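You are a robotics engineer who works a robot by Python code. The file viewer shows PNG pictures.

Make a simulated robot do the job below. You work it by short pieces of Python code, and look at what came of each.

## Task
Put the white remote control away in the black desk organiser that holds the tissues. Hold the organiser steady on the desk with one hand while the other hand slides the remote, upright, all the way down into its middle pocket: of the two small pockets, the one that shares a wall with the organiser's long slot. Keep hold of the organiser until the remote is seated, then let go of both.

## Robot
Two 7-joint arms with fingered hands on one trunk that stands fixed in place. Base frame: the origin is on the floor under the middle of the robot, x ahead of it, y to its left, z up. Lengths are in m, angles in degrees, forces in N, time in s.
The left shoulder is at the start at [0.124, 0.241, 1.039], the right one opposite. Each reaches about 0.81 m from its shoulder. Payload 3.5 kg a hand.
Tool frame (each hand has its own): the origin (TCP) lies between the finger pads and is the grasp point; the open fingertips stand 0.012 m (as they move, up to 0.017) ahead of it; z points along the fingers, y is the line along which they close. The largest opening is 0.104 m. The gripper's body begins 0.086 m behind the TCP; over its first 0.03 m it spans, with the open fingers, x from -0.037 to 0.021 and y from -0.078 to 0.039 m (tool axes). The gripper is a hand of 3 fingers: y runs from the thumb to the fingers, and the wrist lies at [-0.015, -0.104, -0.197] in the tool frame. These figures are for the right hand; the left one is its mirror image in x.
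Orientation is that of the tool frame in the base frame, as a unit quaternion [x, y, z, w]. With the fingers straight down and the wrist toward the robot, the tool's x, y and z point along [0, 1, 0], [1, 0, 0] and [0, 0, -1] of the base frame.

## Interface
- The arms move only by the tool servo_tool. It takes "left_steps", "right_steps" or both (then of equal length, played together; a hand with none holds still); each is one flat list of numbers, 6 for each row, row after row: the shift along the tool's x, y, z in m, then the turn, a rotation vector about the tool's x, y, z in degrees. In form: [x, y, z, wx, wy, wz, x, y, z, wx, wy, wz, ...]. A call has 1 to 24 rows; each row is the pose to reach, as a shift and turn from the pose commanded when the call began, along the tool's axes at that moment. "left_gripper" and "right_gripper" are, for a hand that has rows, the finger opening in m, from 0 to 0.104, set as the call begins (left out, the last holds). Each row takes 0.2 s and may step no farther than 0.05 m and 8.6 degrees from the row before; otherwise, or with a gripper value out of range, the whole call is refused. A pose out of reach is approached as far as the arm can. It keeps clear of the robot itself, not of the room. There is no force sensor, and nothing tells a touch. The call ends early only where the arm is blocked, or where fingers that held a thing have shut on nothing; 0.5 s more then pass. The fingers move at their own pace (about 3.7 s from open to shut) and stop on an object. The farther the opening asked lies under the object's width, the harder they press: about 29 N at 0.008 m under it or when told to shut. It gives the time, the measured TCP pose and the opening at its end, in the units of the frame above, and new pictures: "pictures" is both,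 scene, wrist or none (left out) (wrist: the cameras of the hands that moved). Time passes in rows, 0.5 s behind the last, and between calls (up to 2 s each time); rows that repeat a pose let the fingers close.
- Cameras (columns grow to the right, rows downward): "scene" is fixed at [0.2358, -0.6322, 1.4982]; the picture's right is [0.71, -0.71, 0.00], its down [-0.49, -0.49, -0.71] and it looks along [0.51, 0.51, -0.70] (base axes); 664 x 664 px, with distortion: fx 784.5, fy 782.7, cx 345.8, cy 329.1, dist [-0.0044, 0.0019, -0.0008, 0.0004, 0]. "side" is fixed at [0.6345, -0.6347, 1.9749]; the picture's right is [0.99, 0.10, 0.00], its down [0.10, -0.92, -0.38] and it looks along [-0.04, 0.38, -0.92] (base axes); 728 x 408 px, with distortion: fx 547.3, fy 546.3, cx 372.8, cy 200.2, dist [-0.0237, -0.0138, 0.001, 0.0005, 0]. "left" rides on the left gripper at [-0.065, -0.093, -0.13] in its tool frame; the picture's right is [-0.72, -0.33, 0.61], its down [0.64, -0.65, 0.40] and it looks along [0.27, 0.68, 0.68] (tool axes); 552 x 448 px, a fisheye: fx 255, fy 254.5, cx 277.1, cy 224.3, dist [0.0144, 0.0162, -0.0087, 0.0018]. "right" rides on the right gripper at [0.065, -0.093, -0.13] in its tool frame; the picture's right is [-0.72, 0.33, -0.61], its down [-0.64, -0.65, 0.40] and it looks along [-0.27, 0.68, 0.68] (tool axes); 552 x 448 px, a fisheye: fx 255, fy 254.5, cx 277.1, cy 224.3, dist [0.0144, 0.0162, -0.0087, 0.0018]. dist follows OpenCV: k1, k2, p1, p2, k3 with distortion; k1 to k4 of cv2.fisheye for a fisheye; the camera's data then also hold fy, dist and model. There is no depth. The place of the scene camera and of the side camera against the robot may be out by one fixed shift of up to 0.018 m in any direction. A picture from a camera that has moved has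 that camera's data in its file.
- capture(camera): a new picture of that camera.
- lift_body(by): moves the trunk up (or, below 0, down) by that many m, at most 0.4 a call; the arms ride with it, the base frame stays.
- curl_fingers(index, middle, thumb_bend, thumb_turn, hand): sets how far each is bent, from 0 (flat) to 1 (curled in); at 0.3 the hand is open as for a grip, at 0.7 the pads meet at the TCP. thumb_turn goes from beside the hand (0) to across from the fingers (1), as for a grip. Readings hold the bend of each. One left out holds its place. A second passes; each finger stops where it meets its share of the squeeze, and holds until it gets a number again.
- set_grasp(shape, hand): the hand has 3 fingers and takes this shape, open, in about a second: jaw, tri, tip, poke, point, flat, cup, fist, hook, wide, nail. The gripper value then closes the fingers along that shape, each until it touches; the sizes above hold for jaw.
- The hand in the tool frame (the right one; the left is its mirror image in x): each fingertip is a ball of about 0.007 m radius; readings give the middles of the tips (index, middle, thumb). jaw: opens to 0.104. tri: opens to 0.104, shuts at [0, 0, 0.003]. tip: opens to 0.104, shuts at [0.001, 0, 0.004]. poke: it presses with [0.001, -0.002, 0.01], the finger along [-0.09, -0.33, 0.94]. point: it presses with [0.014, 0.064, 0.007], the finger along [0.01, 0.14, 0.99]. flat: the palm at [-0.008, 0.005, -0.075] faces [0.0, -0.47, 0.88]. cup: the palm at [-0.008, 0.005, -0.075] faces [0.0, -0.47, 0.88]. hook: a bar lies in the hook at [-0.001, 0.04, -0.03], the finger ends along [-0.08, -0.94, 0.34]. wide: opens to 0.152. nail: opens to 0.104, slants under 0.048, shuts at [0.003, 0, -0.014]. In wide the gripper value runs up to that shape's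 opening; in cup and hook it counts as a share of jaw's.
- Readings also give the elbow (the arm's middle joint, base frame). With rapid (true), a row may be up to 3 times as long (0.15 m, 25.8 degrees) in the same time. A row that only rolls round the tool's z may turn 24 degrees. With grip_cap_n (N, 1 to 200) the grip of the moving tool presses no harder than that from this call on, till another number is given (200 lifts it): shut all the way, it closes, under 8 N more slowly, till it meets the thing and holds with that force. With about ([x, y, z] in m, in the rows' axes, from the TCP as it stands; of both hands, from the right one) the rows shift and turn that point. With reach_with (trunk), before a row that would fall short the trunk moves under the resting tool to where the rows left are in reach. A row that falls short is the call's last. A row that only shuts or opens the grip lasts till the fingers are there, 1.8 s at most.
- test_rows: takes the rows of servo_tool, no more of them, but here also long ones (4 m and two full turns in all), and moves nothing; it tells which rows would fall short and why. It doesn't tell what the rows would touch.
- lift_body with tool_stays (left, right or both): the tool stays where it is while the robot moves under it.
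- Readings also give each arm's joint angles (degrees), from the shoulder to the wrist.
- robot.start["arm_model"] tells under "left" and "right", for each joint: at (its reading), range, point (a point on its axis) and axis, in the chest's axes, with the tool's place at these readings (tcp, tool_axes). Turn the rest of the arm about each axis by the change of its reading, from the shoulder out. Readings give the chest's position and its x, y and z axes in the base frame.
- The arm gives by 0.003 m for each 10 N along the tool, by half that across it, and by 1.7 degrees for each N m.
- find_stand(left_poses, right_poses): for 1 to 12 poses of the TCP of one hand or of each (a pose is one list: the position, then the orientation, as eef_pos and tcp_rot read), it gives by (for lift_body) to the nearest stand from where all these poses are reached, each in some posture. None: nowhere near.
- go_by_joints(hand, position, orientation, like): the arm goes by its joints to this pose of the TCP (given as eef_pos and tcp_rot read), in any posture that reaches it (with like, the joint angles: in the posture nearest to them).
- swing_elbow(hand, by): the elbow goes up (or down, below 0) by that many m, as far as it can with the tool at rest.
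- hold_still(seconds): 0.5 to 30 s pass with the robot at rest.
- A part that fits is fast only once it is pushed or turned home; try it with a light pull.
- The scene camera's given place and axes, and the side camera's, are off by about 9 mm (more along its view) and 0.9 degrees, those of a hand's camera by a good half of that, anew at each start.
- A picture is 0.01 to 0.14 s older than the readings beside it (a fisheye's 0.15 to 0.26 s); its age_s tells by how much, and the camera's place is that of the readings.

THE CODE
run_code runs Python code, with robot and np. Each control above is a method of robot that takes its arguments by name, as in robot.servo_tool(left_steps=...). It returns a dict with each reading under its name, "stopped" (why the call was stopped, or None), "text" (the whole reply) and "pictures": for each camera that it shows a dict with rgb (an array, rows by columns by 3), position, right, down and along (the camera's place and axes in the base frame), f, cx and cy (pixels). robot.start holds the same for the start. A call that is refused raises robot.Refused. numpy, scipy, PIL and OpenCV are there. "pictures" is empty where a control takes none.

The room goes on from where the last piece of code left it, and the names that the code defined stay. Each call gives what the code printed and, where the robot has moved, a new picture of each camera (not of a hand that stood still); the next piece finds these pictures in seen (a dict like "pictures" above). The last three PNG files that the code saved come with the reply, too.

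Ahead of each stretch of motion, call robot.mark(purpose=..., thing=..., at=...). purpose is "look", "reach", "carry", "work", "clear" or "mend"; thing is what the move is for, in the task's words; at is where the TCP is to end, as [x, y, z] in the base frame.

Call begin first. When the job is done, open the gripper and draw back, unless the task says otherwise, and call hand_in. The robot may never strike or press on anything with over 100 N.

Request:
begin()

```text
The code runs in /workdir/runs/start0.
time_s: 0.0
left_eef_pos: [0.5716, -0.0001, 1.1376]
left_tcp_rot: [0.707, 0.707, 0.0, 0.0]
left_finger_gap: 0.1038
left_shape: jaw
left_bend: [0.3, 0.3, 0.3, 0.97]
left_fingertips: [[-0.0057, 0.0573, 0.0036], [0.0103, 0.0599, 0.0041], [0.0006, -0.059, 0.0017]]
left_joint angles: [126.3, 0.5, -54.2, 70.7, 58.8, -115.2, 57.5]
left_elbow: [0.4039, 0.2199, 1.1528]
right_eef_pos: [0.366, -0.3968, 0.9844]
right_tcp_rot: [0.707, 0.708, -0.001, 0.001]
right_finger_gap: 0.1036
right_shape: jaw
right_bend: [0.3, 0.3, 0.3, 0.97]
right_fingertips: [[0.006, 0.0576, 0.0029], [-0.0105, 0.0593, 0.0036], [-0.0004, -0.0588, 0.002]]
right_joint angles: [7.0, 72.1, 62.0, 138.2, 91.9, -108.0, 33.7]
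right_elbow: [0.125, -0.5338, 0.9681]
trunk travel left (down, up): [-0.139, 0.615]
chest position: [0.1041, -0.0005, 1.0459]
chest axes: [[0.9567, 0.0, -0.291], [0.0, 1.0, 0.0], [0.291, 0.0, 0.9567]]
at 0 s; pictures: scene, right, left, side
```

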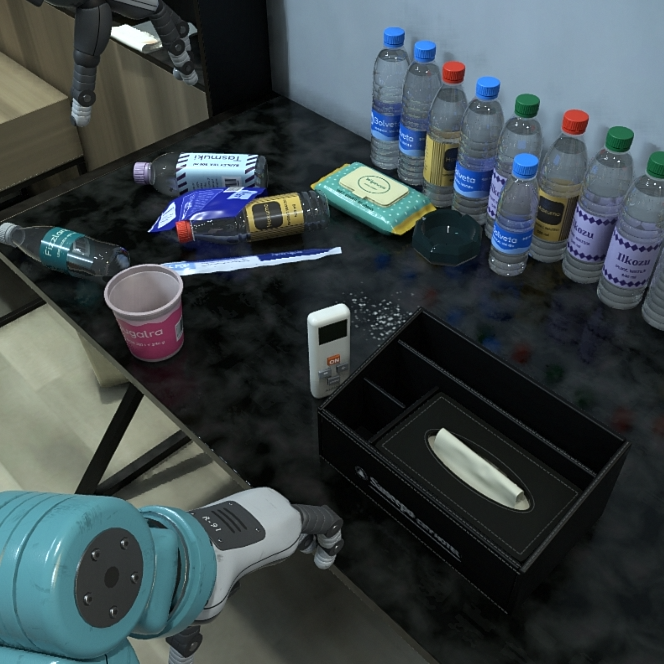

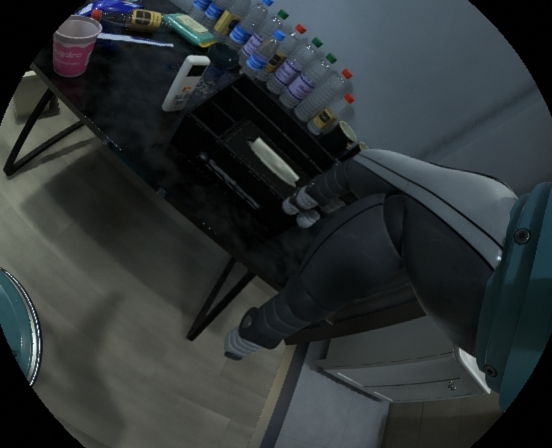

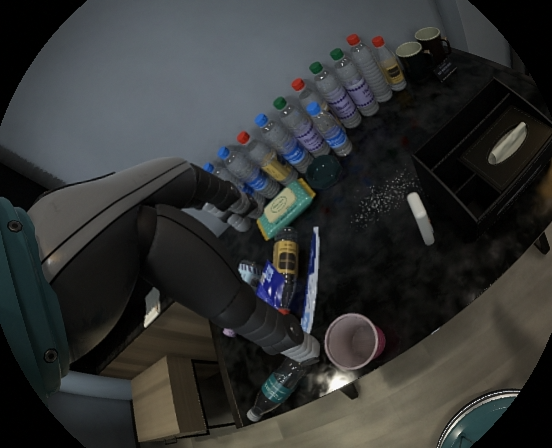

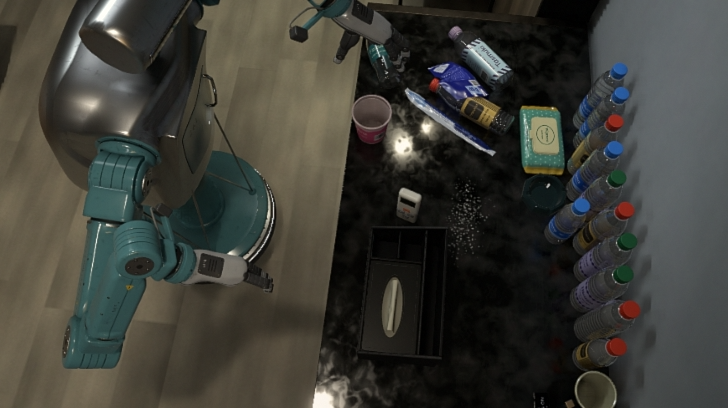

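```python
import cv2, json
from PIL import Image
S=robot.start
print(S.keys())
for k,v in S['pictures'].items():
    print(k,{a:(b if a!='rgb' else b.shape) for a,b in v.items()})
print(json.dumps(S['arm_model']))
def crop(p,box,s,name,gamma=0.55,grid=True):
    im=p['rgb'] if isinstance(p,dict) else p
    x0,y0,x1,y1=box
    c=(255*(im[y0:y1,x0:x1]/255.)**gamma).astype(np.uint8)
    c=cv2.resize(c,None,fx=s,fy=s,interpolation=cv2.INTER_CUBIC)
    if grid:
        st=20 if s<6 else 10
        for x in range((x0//st+1)*st,x1,st):
            X=int((x-x0+.5)*s); cv2.line(c,(X,0),(X,8),(255,255,0),1); cv2.putText(c,str(x),(X-12,20),0,0.38,(255,255,0),1)
        for y in range((y0//st+1)*st,y1,st):
            Y=int((y-y0+.5)*s); cv2.line(c,(0,Y),(8,Y),(255,255,0),1); cv2.putText(c,str(y),(10,Y+4),0,0.38,(255,255,0),1)
    Image.fromarray(c).save(name)
    return c
P0=S['pictures']
crop(P0['scene'],(290,280,650,630),3,'a.png')
crop(P0['side'],(330,170,490,380),5,'b.png')
crop(P0['left'],(380,60,552,260),5,'c.png')
```

```text
dict_keys(['stopped', 'text', 'time_s', 'left_eef_pos', 'left_tcp_rot', 'left_finger_gap', 'left_shape', 'left_bend', 'left_fingertips', 'left_joint angles', 'left_elbow', 'right_eef_pos', 'right_tcp_rot', 'right_finger_gap', 'right_shape', 'right_bend', 'right_fingertips', 'right_joint angles', 'right_elbow', 'trunk travel left (down, up)', 'chest position', 'chest axes', 'pictures', 'arm_model'])
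scene {'position': array([ 0.2358, -0.6322,  1.4982]), 'right': array([ 0.7076, -0.7066,  0.    ]), 'down': array([-0.494 , -0.4947, -0.715 ]), 'along': array([ 0.5052,  0.506 , -0.6991]), 'f': 784.5, 'cx': 345.8, 'cy': 329.1, 'fy': 782.7, 'dist': array([-0.0044,  0.0019, -0.0008,  0.0004,  0.    ]), 'model': 'radial', 'age_s': 0.092, 'rgb': (664, 664, 3)}
right {'position': array([ 0.2721, -0.3313,  1.1121]), 'right': array([ 0.3258, -0.7189,  0.6141]), 'down': array([-0.6515, -0.6413, -0.4052]), 'along': array([ 0.6852, -0.268 , -0.6773]), 'f': 255.0, 'cx': 277.1, 'cy': 224.3, 'fy': 254.5, 'dist': array([ 0.0144,  0.0162, -0.0087,  0.0018]), 'model': 'fisheye', 'age_s': 0.189, 'rgb': (448, 552, 3)}
left {'position': array([ 0.4788, -0.0635,  1.2687]), 'right': array([-0.3239, -0.7196, -0.6142]), 'down': array([-0.6535,  0.6397, -0.4047]), 'along': array([ 0.6841,  0.2703, -0.6774]), 'f': 255.0, 'cx': 277.1, 'cy': 224.3, 'fy': 254.5, 'dist': array([ 0.0144,  0.0162, -0.0087,  0.0018]), 'model': 'fisheye', 'age_s': 0.237, 'rgb': (448, 552, 3)}
side {'position': array([ 0.6345, -0.6347,  1.9749]), 'right': array([0.9946, 0.1041, 0.    ]), 'down': array([ 0.0963, -0.9196, -0.3809]), 'along': array([-0.0397,  0.3789, -0.9246]), 'f': 547.3, 'cx': 372.8, 'cy': 200.2, 'fy': 546.3, 'dist': array([-0.0237, -0.0138,  0.001 ,  0.0005,  0.    ]), 'model': 'radial', 'age_s': 0.071, 'rgb': (408, 728, 3)}
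{"left": {"at": [126.34, 0.48, -54.22, 70.74, 58.84, -115.17, 57.46], "range": [[-66.0, 170.0], [-23.0, 147.0], [-147.0, 147.0], [2.0, 144.0], [-164.0, 164.0], [-115.0, 115.0], [-172.0, 172.0]], "point": [[0.02, 0.1735, 0.0], [0.02, 0.2405, 0.0], [0.0929, 0.2413, 0.0536], [0.2531, 0.2197, 0.1924], [0.2732, 0.1597, 0.2613], [0.2626, 0.0152, 0.3832], [0.307, 0.0153, 0.3508]], "axis": [[0.0, -1.0, 0.0], [-0.5926, 0.0, 0.8055], [-0.8055, -0.0084, -0.5926], [0.4847, -0.5847, -0.6506], [0.0562, 0.763, -0.6439], [-0.4961, -0.5383, -0.6812], [-0.8081, -0.0007, 0.5891]], "slides": [false, false, false, false, false, false, false], "tcp": [0.4199, 0.0003, 0.2249], "tool_axes": [[-0.0008, 1.0, 0.0001], [0.9568, 0.0008, 0.2909], [0.2909, 0.0003, -0.9568]]}, "right": {"at": [6.97, 72.11, 61.96, 138.19, 91.87, -108.05, 33.71], "range": [[-66.0, 170.0], [-23.0, 147.0], [-147.0, 147.0], [2.0, 144.0], [-164.0, 164.0], [-115.0, 115.0], [-172.0, 172.0]], "point": [[0.02, -0.1735, 0.0], [0.02, -0.2405, 0.0], [0.0234, -0.3266, -0.0276], [0.0417, -0.5353, -0.0664], [0.0694, -0.5123, 0.02], [0.1102, -0.4122, 0.1755], [0.1546, -0.4122, 0.1431]], "axis": [[0.0, -1.0, 0.0], [-0.9926, 0.0, -0.1213], [0.0373, -0.9517, -0.3049], [-0.9304, -0.1444, 0.337], [0.2153, 0.5286, 0.8211], [0.327, -0.8313, 0.4495], [0.8082, -0.0005, -0.5889]], "slides": [false, false, false, false, false, false, false], "tcp": [0.2675, -0.3972, 0.0171], "tool_axes": [[-0.0001, 1.0, -0.0011], [0.9567, 0.0004, 0.291], [0.291, -0.001, -0.9567]]}}
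at 0 s; pictures: a.png, b.png, c.png
```

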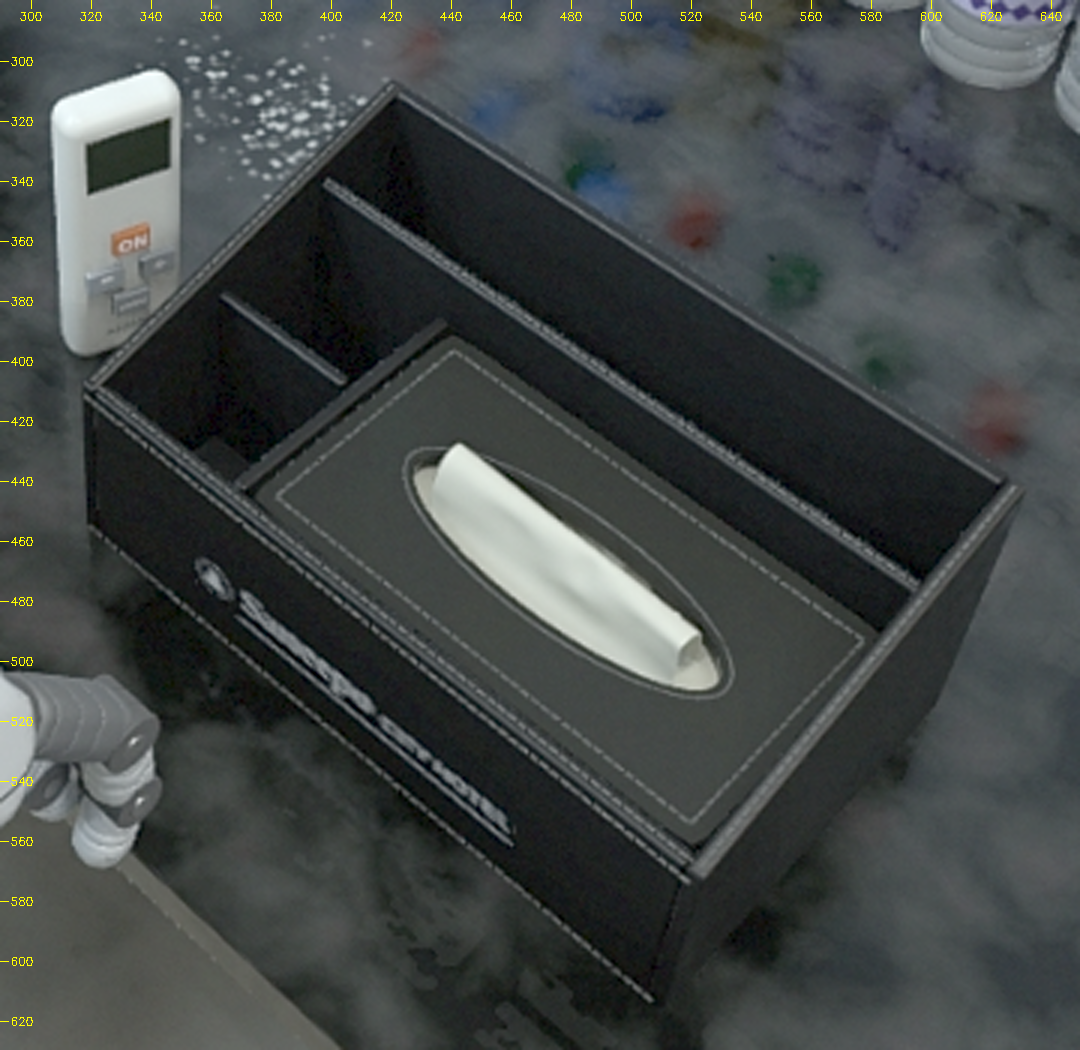

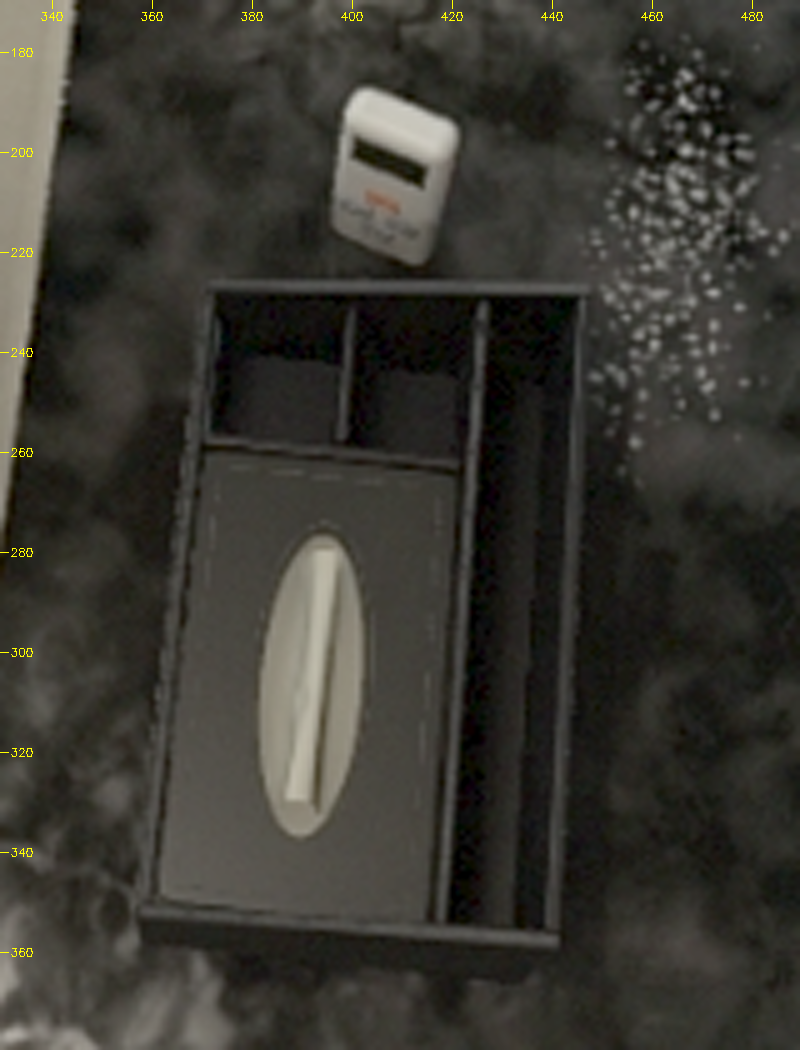

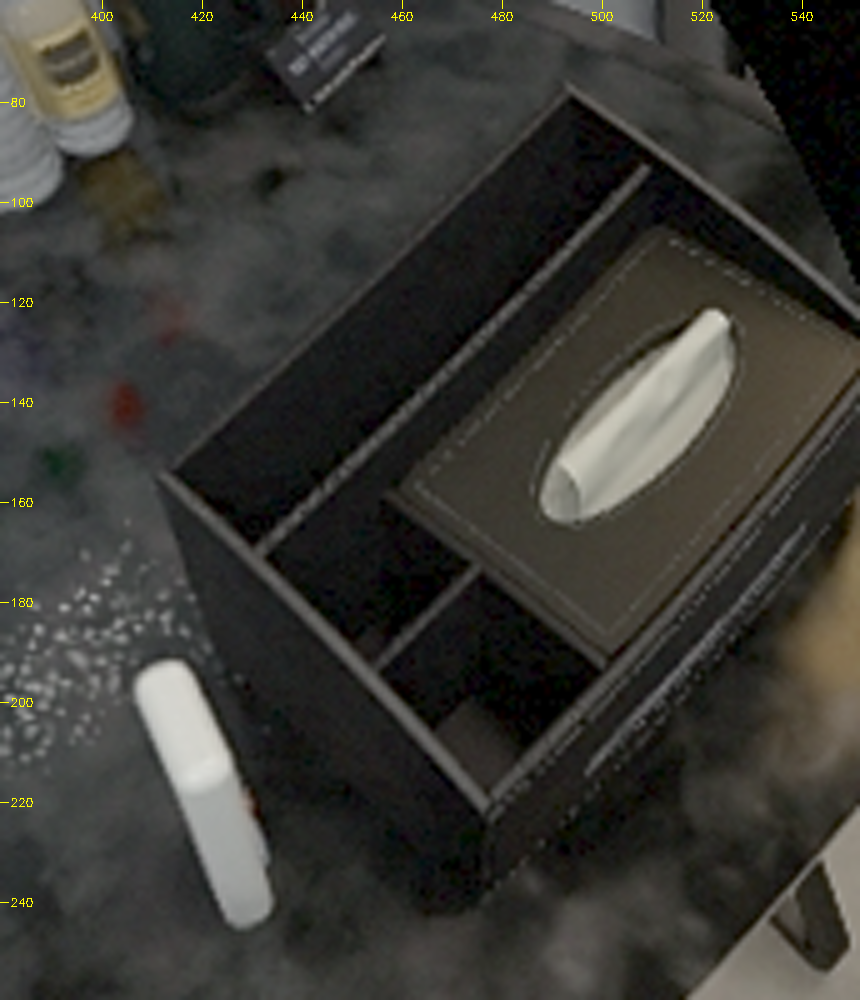

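```python
def avg(cam,n=6):
    ims=[]
    for i in range(n):
        r=robot.capture(camera=cam); p=r['pictures'][cam]; ims.append(p['rgb'].astype(float))
    p=dict(p); print(cam,np.std(ims,axis=0).mean(), r.get('time_s')); p['rgb']=np.mean(ims,axis=0); return p
A={c:avg(c) for c in ['scene','side','left','right']}
crop(A['right'],(150,40,350,250),5,'a.png',gamma=0.45)
crop(A['scene'],(295,290,455,470),6,'b.png',gamma=0.5)
crop(A['left'],(395,140,515,255),9,'c.png',gamma=0.5)
```

```text
scene 0.6919753061966535 None
side 0.6622334977857124 None
left 2.426194261828971 None
right 2.1438342913604487 None
at 0 s; pictures: a.png, b.png, c.png
```

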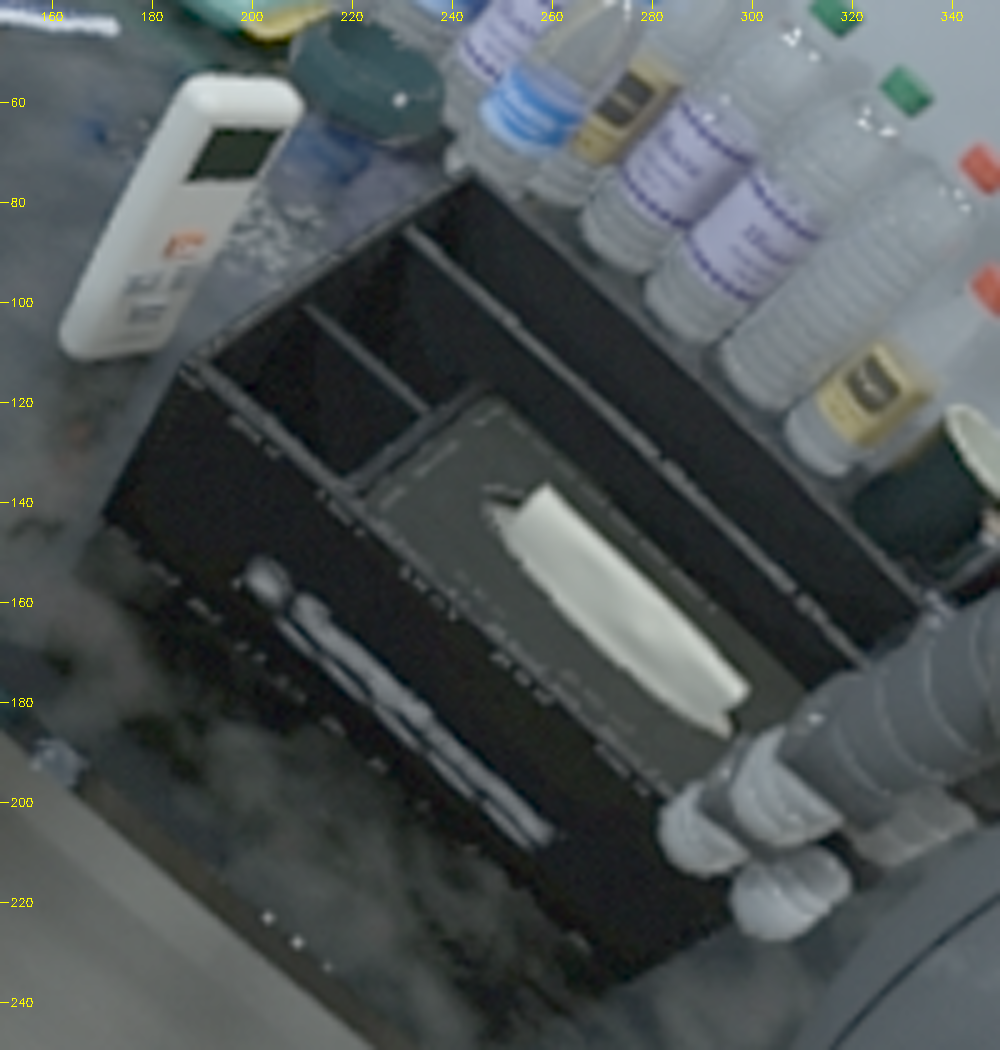

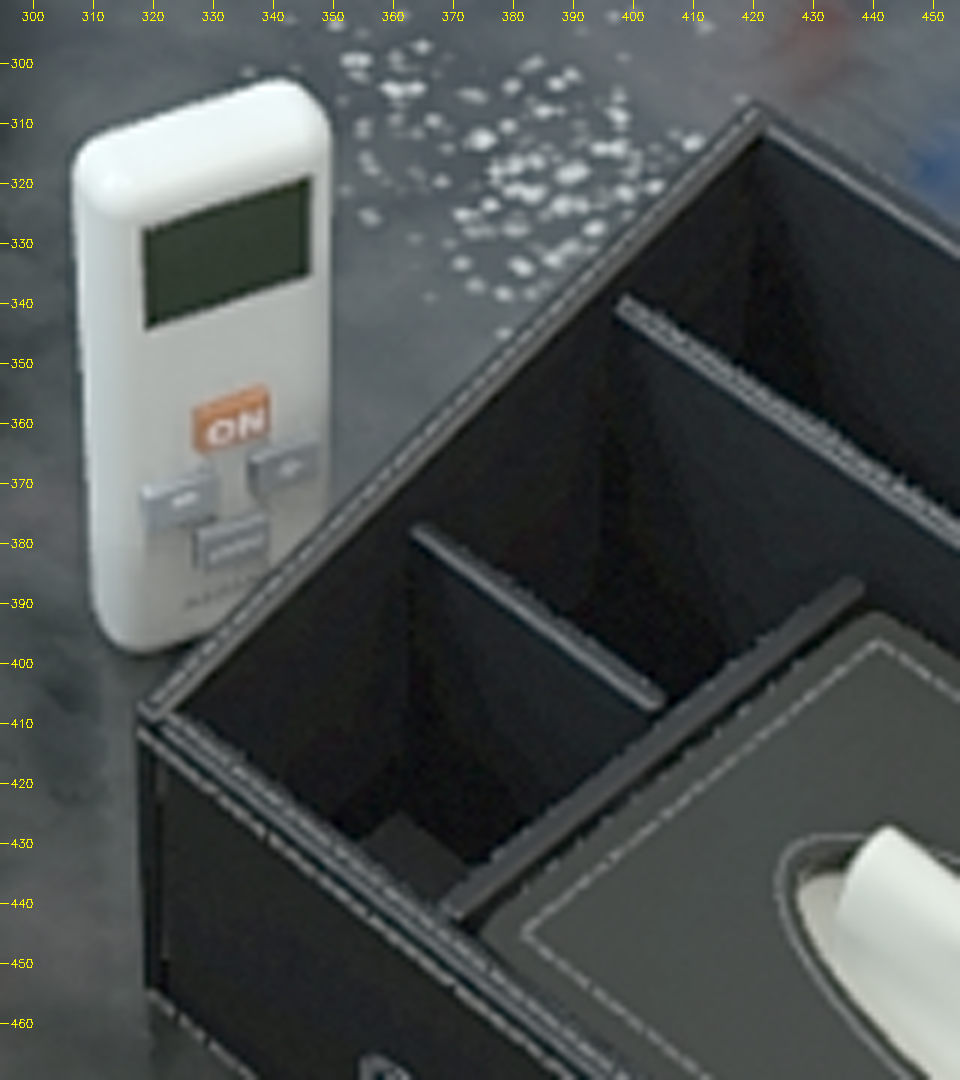

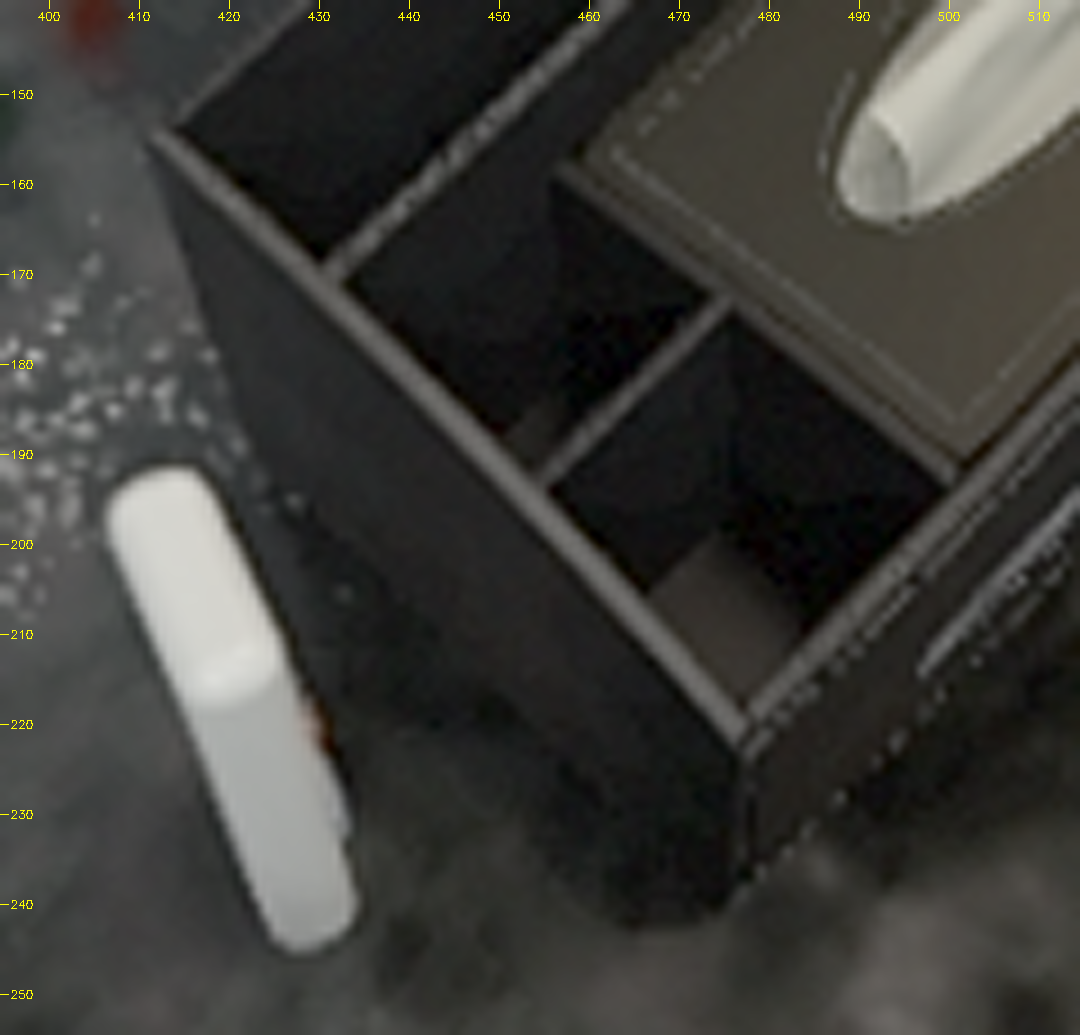

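```python
from scipy.spatial.transform import Rotation as Rot
from scipy.optimize import least_squares
def camR(p):
    M=np.array([p['right'],p['down'],p['along']]).T
    U,_,Vt=np.linalg.svd(M); return U@Vt
def projc(p,Xc):
    Xc=np.atleast_2d(Xc); d=p['dist']
    if p['model']=='fisheye':
        r=np.hypot(Xc[:,0],Xc[:,1]); th=np.arctan2(r,Xc[:,2])
        td=th*(1+d[0]*th**2+d[1]*th**4+d[2]*th**6+d[3]*th**8)
        x=td*Xc[:,0]/np.maximum(r,1e-12); y=td*Xc[:,1]/np.maximum(r,1e-12)
    else:
        a=Xc[:,0]/Xc[:,2]; b=Xc[:,1]/Xc[:,2]; r2=a*a+b*b
        k=1+d[0]*r2+d[1]*r2**2+d[4]*r2**3
        x=a*k+2*d[2]*a*b+d[3]*(r2+2*a*a); y=b*k+d[2]*(r2+2*b*b)+2*d[3]*a*b
    return np.c_[p['f']*x+p['cx'],p['fy']*y+p['cy']]
def proj(p,X):
    return projc(p,(np.atleast_2d(X)-p['position'])@camR(p))
def ray(p,uv):
    K=np.array([[p['f'],0,p['cx']],[0,p['fy'],p['cy']],[0,0,1]])
    pt=np.array(uv,float).reshape(1,1,2)
    if p['model']=='fisheye': n=cv2.fisheye.undistortPoints(pt,K,np.array(p['dist']))
    else: n=cv2.undistortPoints(pt,K,np.array(p['dist']))
    v=camR(p)@np.r_[n.ravel(),1]; return v/np.linalg.norm(v)
def pose(r,h): return np.array(r[h+'_eef_pos'],float),Rot.from_quat(r[h+'_tcp_rot']).as_matrix()
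def tips(r,h):
    p,R=pose(r,h); return p+np.array(r[h+'_fingertips'])@R.T
for c in A:
    print(c,'L',proj(A[c],tips(S,'left')).round(1).tolist(),'R',proj(A[c],tips(S,'right')).round(1).tolist())
def mont(items,name,s=8,cols=3,gamma=0.6):
    cs=[crop(p,b,s,'/tmp/t.png',gamma=gamma) for p,b in items]
    H=max(c.shape[0] for c in cs); W=max(c.shape[1] for c in cs)
    rows=(len(cs)+cols-1)//cols
    M=np.zeros((rows*H,cols*W,3),np.uint8)
    for i,c in enumerate(cs): M[i//cols*H:i//cols*H+c.shape[0],i%cols*W:i%cols*W+c.shape[1]]=c
    Image.fromarray(M).save(name)
mont([(A['scene'],(55,85,105,135)),(A['scene'],(160,45,210,95)),(A['scene'],(300,528,350,578)),(A['side'],(320,30,370,80)),(A['side'],(375,35,425,85)),(A['side'],(235,255,285,305))],'a.png')
mont([(A['left'],(195,185,255,245)),(A['left'],(275,320,335,380)),(A['right'],(270,180,330,240)),(A['right'],(210,315,270,375))],'b.png',cols=2)
crop(A['side'],(355,180,465,275),10,'c.png',gamma=0.5)
```

```text
scene L [[178.4, 81.4], [171.0, 75.7], [69.8, 119.9]] R [[294.7, 541.7], [311.7, 554.9], [170.5, 658.3]]
side L [[405.0, 61.5], [407.1, 54.8], [343.4, 52.8]] R [[273.9, 271.8], [273.4, 280.6], [212.0, 268.7]]
left L [[268.1, 216.2], [254.2, 226.7], [320.8, 353.1]] R [[653.5, 174.5], [655.6, 165.8], [715.2, 237.7]]
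right L [[200.9, -104.0], [194.4, -106.2], [139.9, -132.4]] R [[291.6, 215.0], [305.4, 226.8], [239.9, 353.2]]
at 0 s; pictures: t.png, b.png, c.png
```

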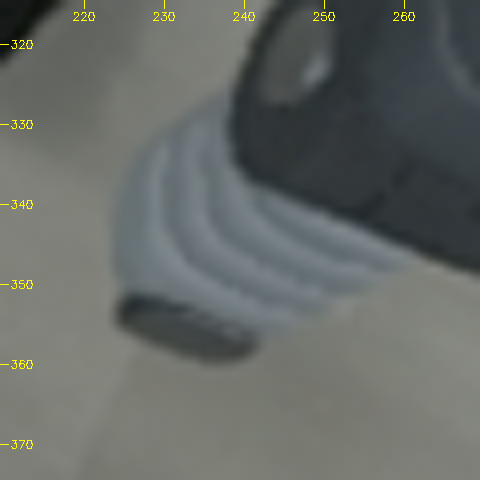

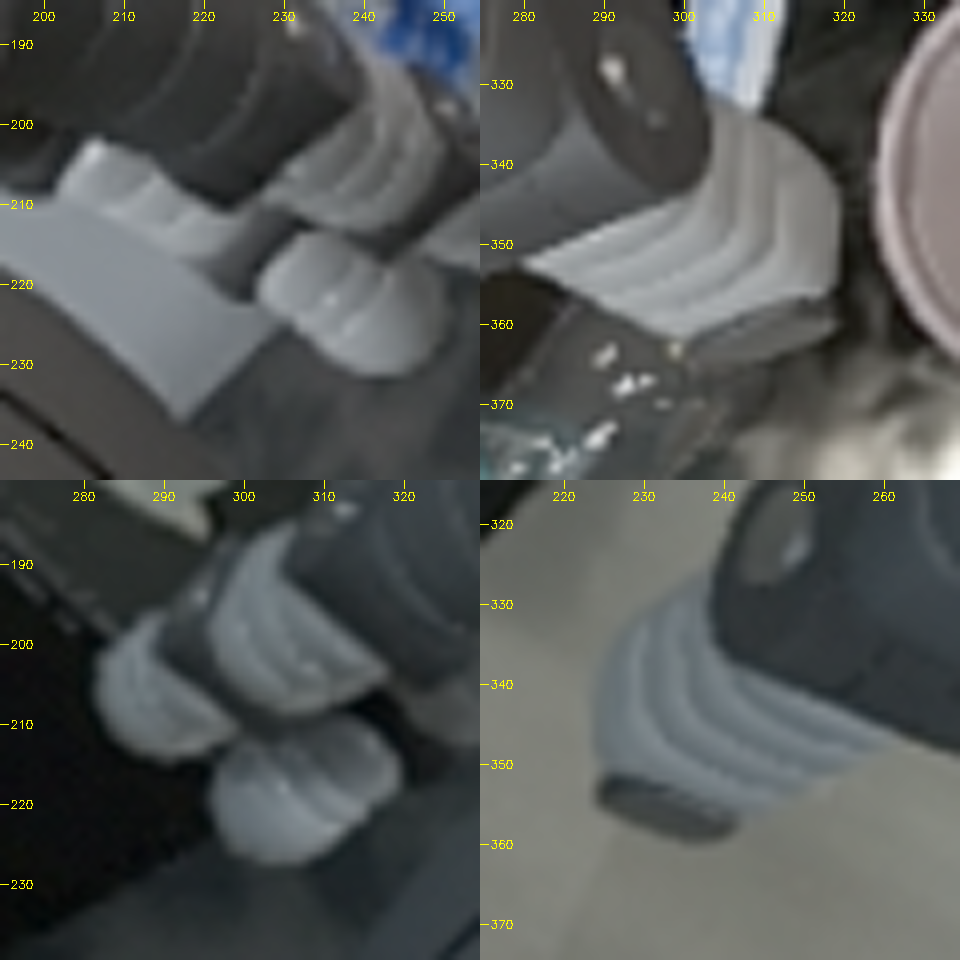

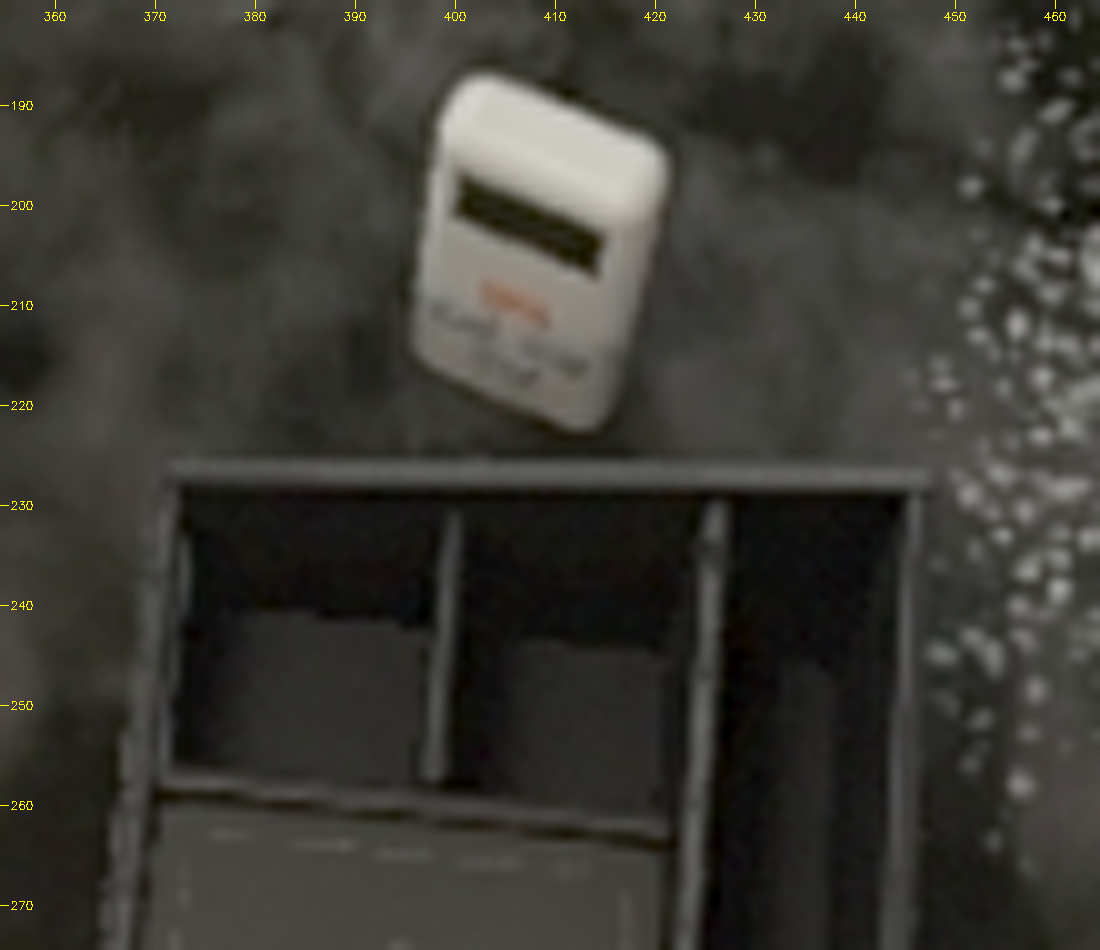

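```python
def crop(p,box,s,name=None,gamma=0.55,grid=True,pts=None,lines=None):
    im=p['rgb'] if isinstance(p,dict) else p
    x0,y0,x1,y1=box
    c=(255*(im[y0:y1,x0:x1]/255.)**gamma).astype(np.uint8)
    c=cv2.resize(c,None,fx=s,fy=s,interpolation=cv2.INTER_CUBIC)
    if grid:
        st=20 if s<6 else 10
        if s<3: st=50
        for x in range((x0//st+1)*st,x1,st):
            X=int((x-x0+.5)*s); cv2.line(c,(X,0),(X,8),(255,255,0),1); cv2.putText(c,str(x),(X-12,20),0,0.38,(255,255,0),1)
        for y in range((y0//st+1)*st,y1,st):
            Y=int((y-y0+.5)*s); cv2.line(c,(0,Y),(8,Y),(255,255,0),1); cv2.putText(c,str(y),(10,Y+4),0,0.38,(255,255,0),1)
    f=lambda u:(int(round((u[0]-x0+.5)*s)),int(round((u[1]-y0+.5)*s)))
    if pts is not None:
        for u in pts: cv2.circle(c,f(u),2,(255,0,0),-1)
    if lines is not None:
        for L in lines:
            for a,b in zip(L[:-1],L[1:]): cv2.line(c,f(a),f(b),(0,255,0),1)
    if name: Image.fromarray(c).save(name)
    return c
def mont(items,name,s=8,cols=3,gamma=0.6):
    cs=[crop(p,b,s,None,gamma=gamma) for p,b in items]
    tile(cs,name,cols)
def tile(cs,name,cols):
    H=max(c.shape[0] for c in cs); W=max(c.shape[1] for c in cs)
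    rows=(len(cs)+cols-1)//cols
    M=np.zeros((rows*H,cols*W,3),np.uint8)
    for i,c in enumerate(cs): M[i//cols*H:i//cols*H+c.shape[0],i%cols*W:i%cols*W+c.shape[1]]=c
    Image.fromarray(M).save(name)
mont([(A['scene'],(55,85,105,135)),(A['scene'],(160,45,210,95)),(A['scene'],(300,528,350,578)),(A['side'],(320,30,370,80)),(A['side'],(375,35,425,85)),(A['side'],(235,255,285,305))],'a.png')
tile([crop(A['side'],(560,50,660,370),3,gamma=0.8),crop(A['scene'],(370,15,664,190),3,gamma=0.8)],'b.png',2)
tile([crop(A['left'],(195,25,395,180),4,gamma=0.8),crop(A['right'],(200,0,400,120),4,gamma=0.8)],'c.png',1)
```

```text
at 0 s; pictures: a.png, b.png, c.png
```

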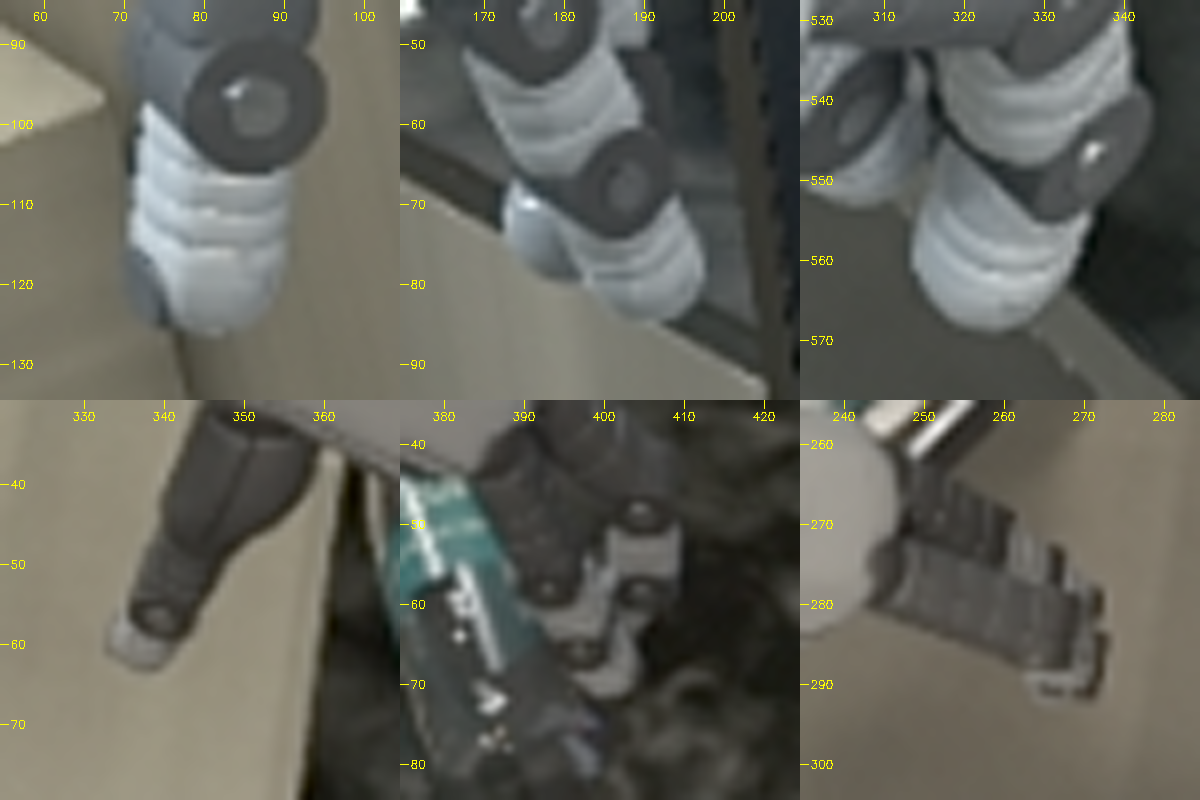

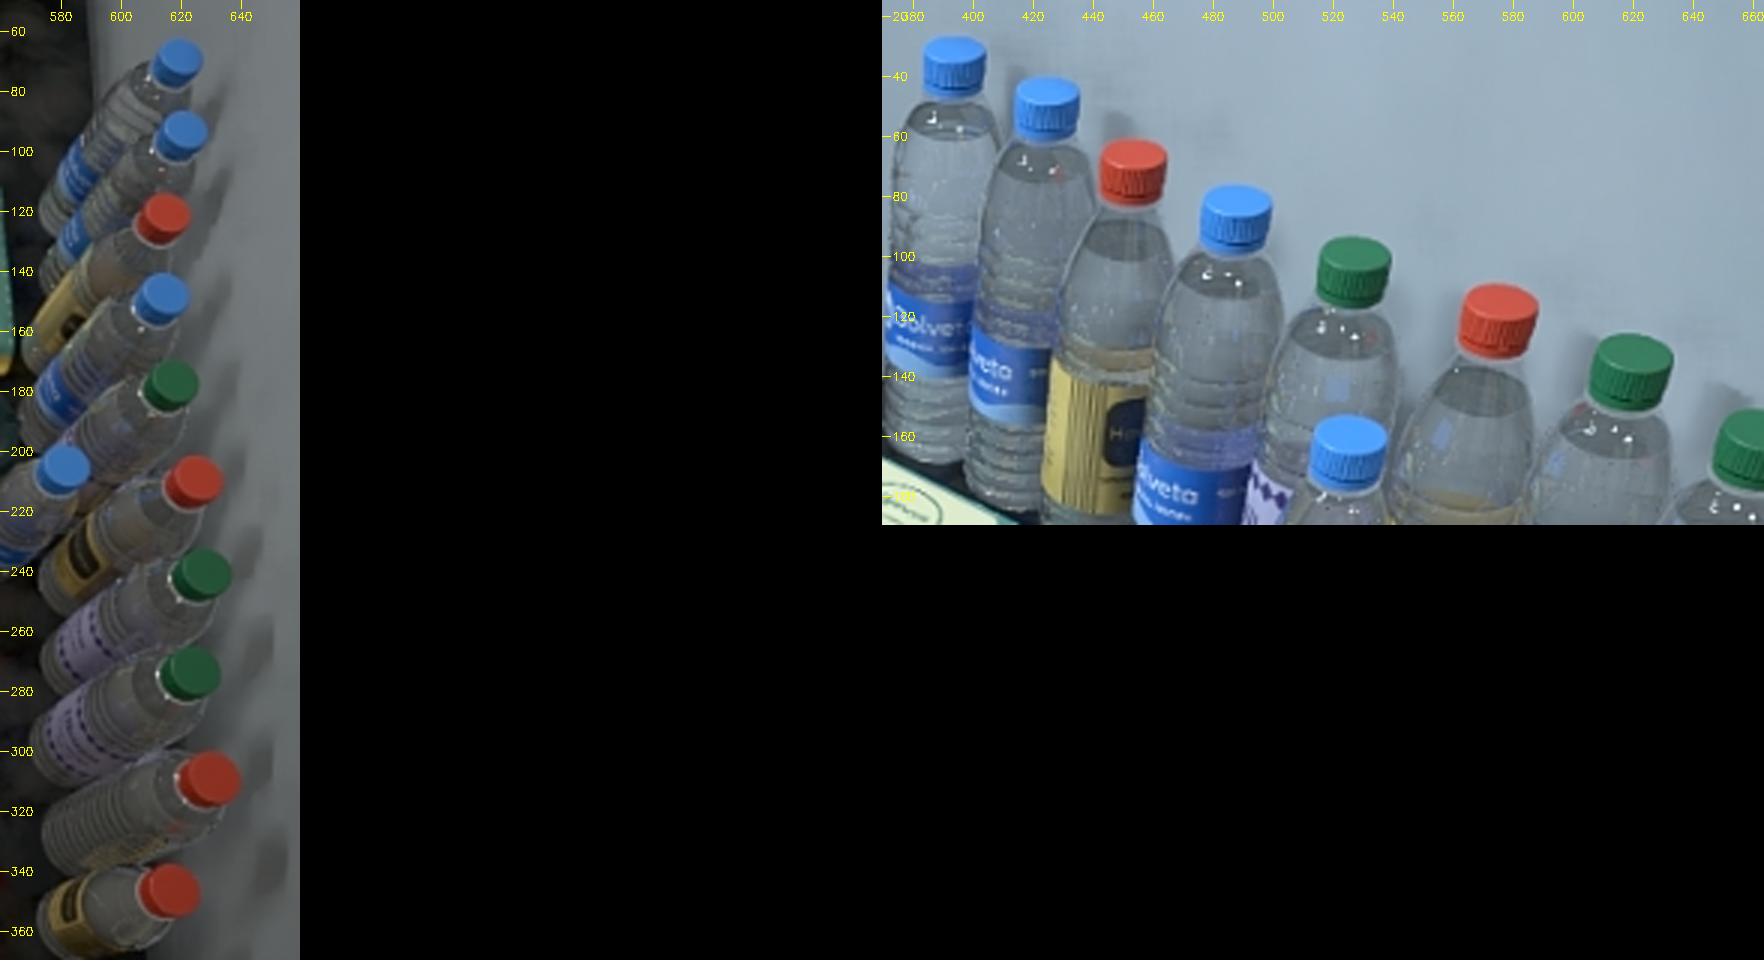

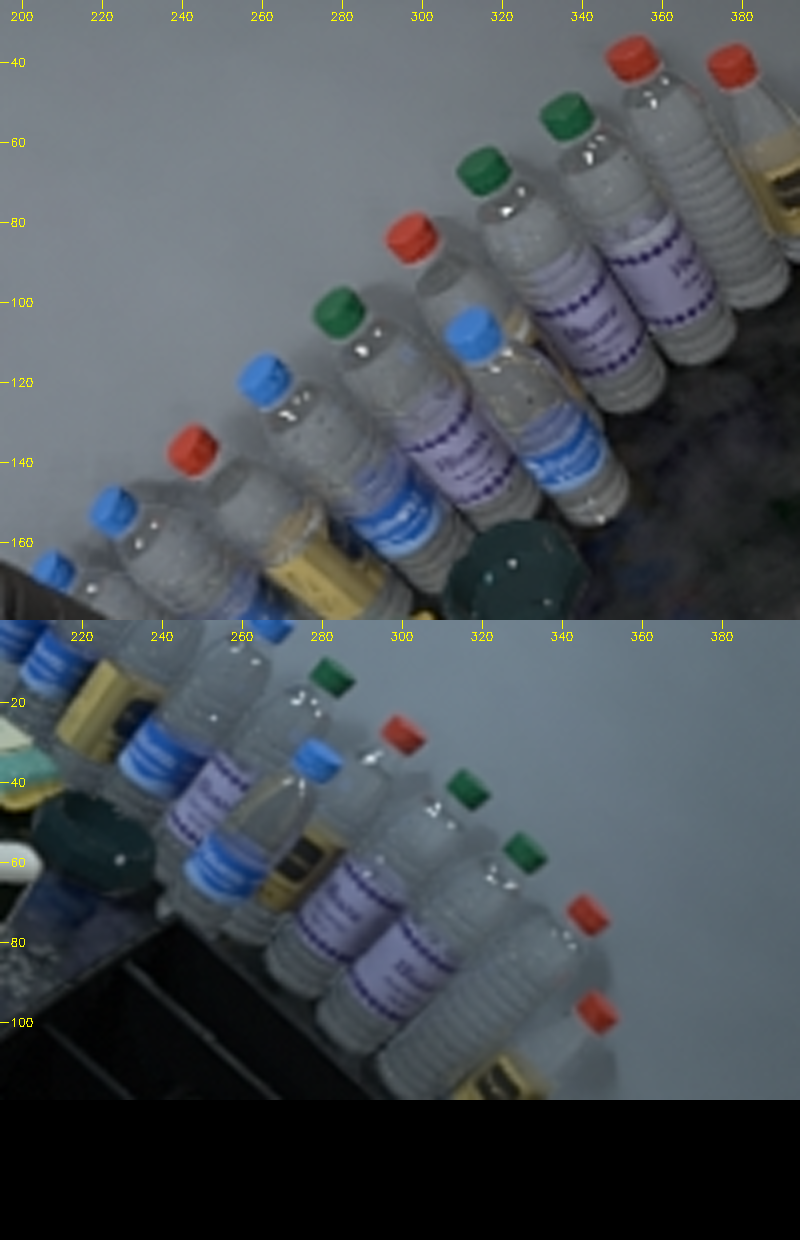

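```python
def cap(p,uv,r):
    im=p['rgb']; x,y=int(round(uv[0])),int(round(uv[1]))
    x0,y0=max(x-r,0),max(y-r,0); c=im[y0:y+r+1,x0:x+r+1].astype(float)
    ch=c/np.maximum(c.sum(2,keepdims=True),1); c0=ch[y-y0,x-x0]
    bg=np.median(np.r_[ch[0],ch[-1],ch[:,0],ch[:,-1]],axis=0)
    w=((ch-bg)@(c0-bg))/((c0-bg)@(c0-bg)); w=np.clip((w-0.25)/0.4,0,1)
    n,l=cv2.connectedComponents((w>0).astype(np.uint8)); w=w*(l==l[y-y0,x-x0])
    Y,X=np.mgrid[:w.shape[0],:w.shape[1]]; return (x0+(w*X).sum()/w.sum(),y0+(w*Y).sum()/w.sum())
caps={'c1':dict(scene=(394,36),side=(619,70)),
'c2':dict(scene=(425,50),side=(620,94),left=(223,152)),
'c3':dict(scene=(453,71),side=(614,122),left=(243,137)),
'c4':dict(scene=(488,87),side=(614,149),left=(261,119)),
'c5':dict(scene=(527,105),side=(617,178),left=(279,102),right=(282,14)),
'c6':dict(scene=(575,121),side=(624,210),left=(298,84),right=(300,28)),
'c7':dict(scene=(619,138),side=(627,241),left=(315,67),right=(316,42)),
'c8':dict(side=(623,274),left=(336,53),right=(331,58)),
'c9':dict(side=(630,309),left=(353,39),right=(346,73)),
'c10':dict(side=(616,346),left=(378,41),right=(349,97)),
'c11':dict(scene=(525,165),side=(581,206),left=(313,108),right=(279,34))}
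V={c:(A[c],c) for c in A}   # view -> (picture, physical camera)
obs=[]
for n,d in caps.items():
    for c,uv in d.items(): obs.append((n,c,cap(A[c],uv,dict(scene=19,side=14,left=10,right=9)[c]),0.5))
man={'O1':dict(scene=(319.5,407.8),side=(371.7,226.5),left=(476.9,219.7),right=(187.5,111.9)),
'O2':dict(scene=(420.8,308.3),side=(446,227.5),left=(412.5,154.8),right=(243.9,74.3)),
'O3':dict(scene=(627.5,441.8),side=(439.9,357.5),left=(493.5,77.5)),
'O4':dict(scene=(522.5,570.2),side=(358.9,351.9)),
'D1':dict(scene=(363.7,377.5),side=(399.8,230.8),right=(210.7,100.5)),
'D2':dict(scene=(404.5,406.7),side=(397.9,257.5),left=(475.4,172.6),right=(235.1,121.9)),
'E1':dict(scene=(398.2,339.8),side=(426.2,229.7),right=(230.9,85.1)),
'T1':dict(scene=(437.3,386.8),side=(421.5,262.3),left=(457,158)),
'St1':dict(scene=(441.2,396.3),left=(462.3,156.3),right=(249,121)),
'St2':dict(scene=(381.8,444.8),left=(501,186.3)),
'sTL':dict(scene=(318.3,327.8),side=(400.5,197),right=(192.5,65.1)),
'sTR':dict(scene=(346.5,319),side=(415,202.9),right=(205.7,65.7)),
'sBR':dict(scene=(346.3,335.2),side=(414.3,207.2),right=(200.3,74.9)),
'sBL':dict(scene=(318.7,344.7),side=(400,201.1),right=(186.7,75.9))}
for n,d in man.items():
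    for c,uv in d.items(): obs.append((n,c,uv,0.6))
tl,tr=tips(S,'left'),tips(S,'right')
known=[(tl[2],'scene',(81,118),1.8),(tl[0],'scene',(189.8,77.5),1.3),(tl[1],'scene',(180,72),1.8),(tr[1],'scene',(323,559),1.5),(tr[0],'scene',(306.5,543.7),1.8),
(tl[2],'side',(337.5,59),1.2),(tl[0],'side',(400,67.3),1.0),
(tl[1],'left',(241.5,223),1.3),(tl[2],'left',(307.5,348),2.5),(tr[0],'right',(290,206.3),1.3),(tr[1],'right',(304.5,219),1.3),(tr[2],'right',(236,344.5),2.5)]
CN=['scene','side','left','right']
def corr(p,d):
    q=dict(p); R=camR(p); q['position']=p['position']+R@d[:3]; R2=R@Rot.from_rotvec(d[3:]).as_matrix()
    q['right'],q['down'],q['along']=R2.T; return q
def tri(l):
    M=np.zeros((3,3)); b=np.zeros(3)
    for p,uv in l:
        v=ray(p,uv); Q=np.eye(3)-np.outer(v,v); M+=Q; b+=Q@p['position']
    return np.linalg.solve(M,b)
def BA(extra=None,verbose=True):
    names=sorted({o[0] for o in obs})
    X0=[tri([(V[o[1]][0],o[2]) for o in obs if o[0]==n]) for n in names]
    def res(x):
        D=dict(zip(CN,x[:24].reshape(4,6))); X=dict(zip(names,x[24:].reshape(-1,3)))
        C={v:corr(p,D[c]) for v,(p,c) in V.items()}; r=[]
        for v in V:
            oo=[(X[o[0]],o[2],o[3]) for o in obs if o[1]==v]+[(o[0],o[2],o[3]) for o in known if o[1]==v]
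            if oo: r+=list(((proj(C[v],np.array([o[0] for o in oo]))-np.array([o[1] for o in oo]))/np.array([o[2] for o in oo])[:,None]).ravel())
        for c in CN:
            sp,sa=(0.011,0.7) if c in('scene','side') else (0.004,0.4)
            r+=list(D[c][:3]/sp)+list(D[c][3:]/np.radians(sa))
        for a,b in [('O1','O4'),('O2','O3'),('D1','D2'),('St1','St2'),('sTL','sTR'),('sBL','sBR')]: r.append((X[a][2]-X[b][2])/0.0007)
        if extra: r+=extra(X)
        return np.array(r)
    s=least_squares(res,np.r_[np.zeros(24),np.ravel(X0)],loss='soft_l1',f_scale=2,x_scale=0.01)
    D=dict(zip(CN,s.x[:24].reshape(4,6))); X=dict(zip(names,s.x[24:].reshape(-1,3)))
    sd=np.sqrt(np.diag(np.linalg.inv(s.jac.T@s.jac)))[24:].reshape(-1,3)
    C={v:corr(p,D[c]) for v,(p,c) in V.items()}
    if verbose:
        print('rms',np.sqrt(np.mean(s.fun**2)))
        for c in CN: print(c,(D[c][:3]*1000).round(1),np.degrees(D[c][3:]).round(2))
        for n,e in zip(names,sd): print(n,X[n].round(4),(e*1000).round(1),[(o[1],(proj(C[o[1]],X[n])[0]-o[2]).round(1).tolist()) for o in obs if o[0]==n and np.abs(proj(C[o[1]],X[n])[0]-o[2]).max()>0.9])
        for o in known: print(o[1],(proj(C[o[1]],o[0])[0]-o[2]).round(1),end='; ')
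    return D,X,C
D,X,C=BA()
```

```text
rms 0.43927965311371214
scene [-8.3 -0.9  7.3] [-0.06 -0.15 -0.33]
side [ 5.7 -9.7 11.4] [0.25 0.2  0.07]
left [7.7 2.8 1.4] [-0.22  0.4   0.01]
right [0.8 6.  1.5] [-0.19  0.17 -0.03]
D1 [ 0.6603 -0.2204  0.8448] [1.7 1.5 1.9] []
D2 [ 0.6612 -0.2809  0.8448] [1.7 1.3 1.9] []
E1 [ 0.7156 -0.2202  0.8655] [1.9 1.5 2.2] []
O1 [ 0.5981 -0.2154  0.8402] [1.6 1.3 1.9] [('left', [-0.1, 1.0])]
O2 [ 0.7567 -0.2162  0.8833] [1.8 1.5 2. ] []
O3 [ 0.7574 -0.483   0.8833] [2.  1.5 2. ] []
O4 [ 0.5984 -0.4835  0.8399] [1.7 1.4 2. ] []
St1 [ 0.7062 -0.2954  0.8379] [1.9 1.4 2. ] []
St2 [ 0.611  -0.2955  0.8379] [1.6 1.4 2. ] []
T1 [ 0.7118 -0.2846  0.8399] [1.9 1.5 2.2] []
c1 [1.1059 0.1561 0.9756] [4.  3.4 3.5] []
c10 [ 1.08   -0.4363  0.9257] [3.1 1.9 3.2] []
c11 [ 1.025  -0.157   0.9275] [2.8 1.9 2.7] []
c2 [1.1044 0.0926 0.9752] [3.7 2.8 3.1] []
c3 [1.0875 0.0232 0.9723] [3.4 2.4 3. ] []
c4 [ 1.0809 -0.0432  0.975 ] [3.2 2.2 2.8] []
c5 [ 1.0839 -0.1079  0.9719] [3.1 2.  2.7] []
c6 [ 1.094  -0.1772  0.972 ] [3.1 1.9 2.8] []
c7 [ 1.0929 -0.2428  0.9749] [3.  1.8 2.7] []
c8 [ 1.0824 -0.3084  0.9717] [3.  1.8 2.9] []
c9 [ 1.0893 -0.3751  0.9719] [3.  1.8 3. ] []
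sBL [ 0.6538 -0.1554  0.8548] [1.8 1.7 2.1] []
sBR [ 0.6868 -0.1661  0.8548] [1.9 1.6 2.1] []
sTL [ 0.6546 -0.1547  0.8798] [1.7 1.6 2. ] []
sTR [ 0.687  -0.1658  0.8796] [1.8 1.6 2. ] []
scene [-1.5 -1.5]; scene [-1.   0.8]; scene [1.3 0.5]; scene [ 0.5 -0.9]; scene [-0.3  0.8]; side [ 0.4 -0.1]; side [0.2 0.4]; left [ 1.7 -0.6]; left [-1.5  1.4]; right [-0.   0.4]; right [-0.6 -0.2]; right [ 0.8 -0.3];
at 0 s; pictures: none, as the robot has not moved
```

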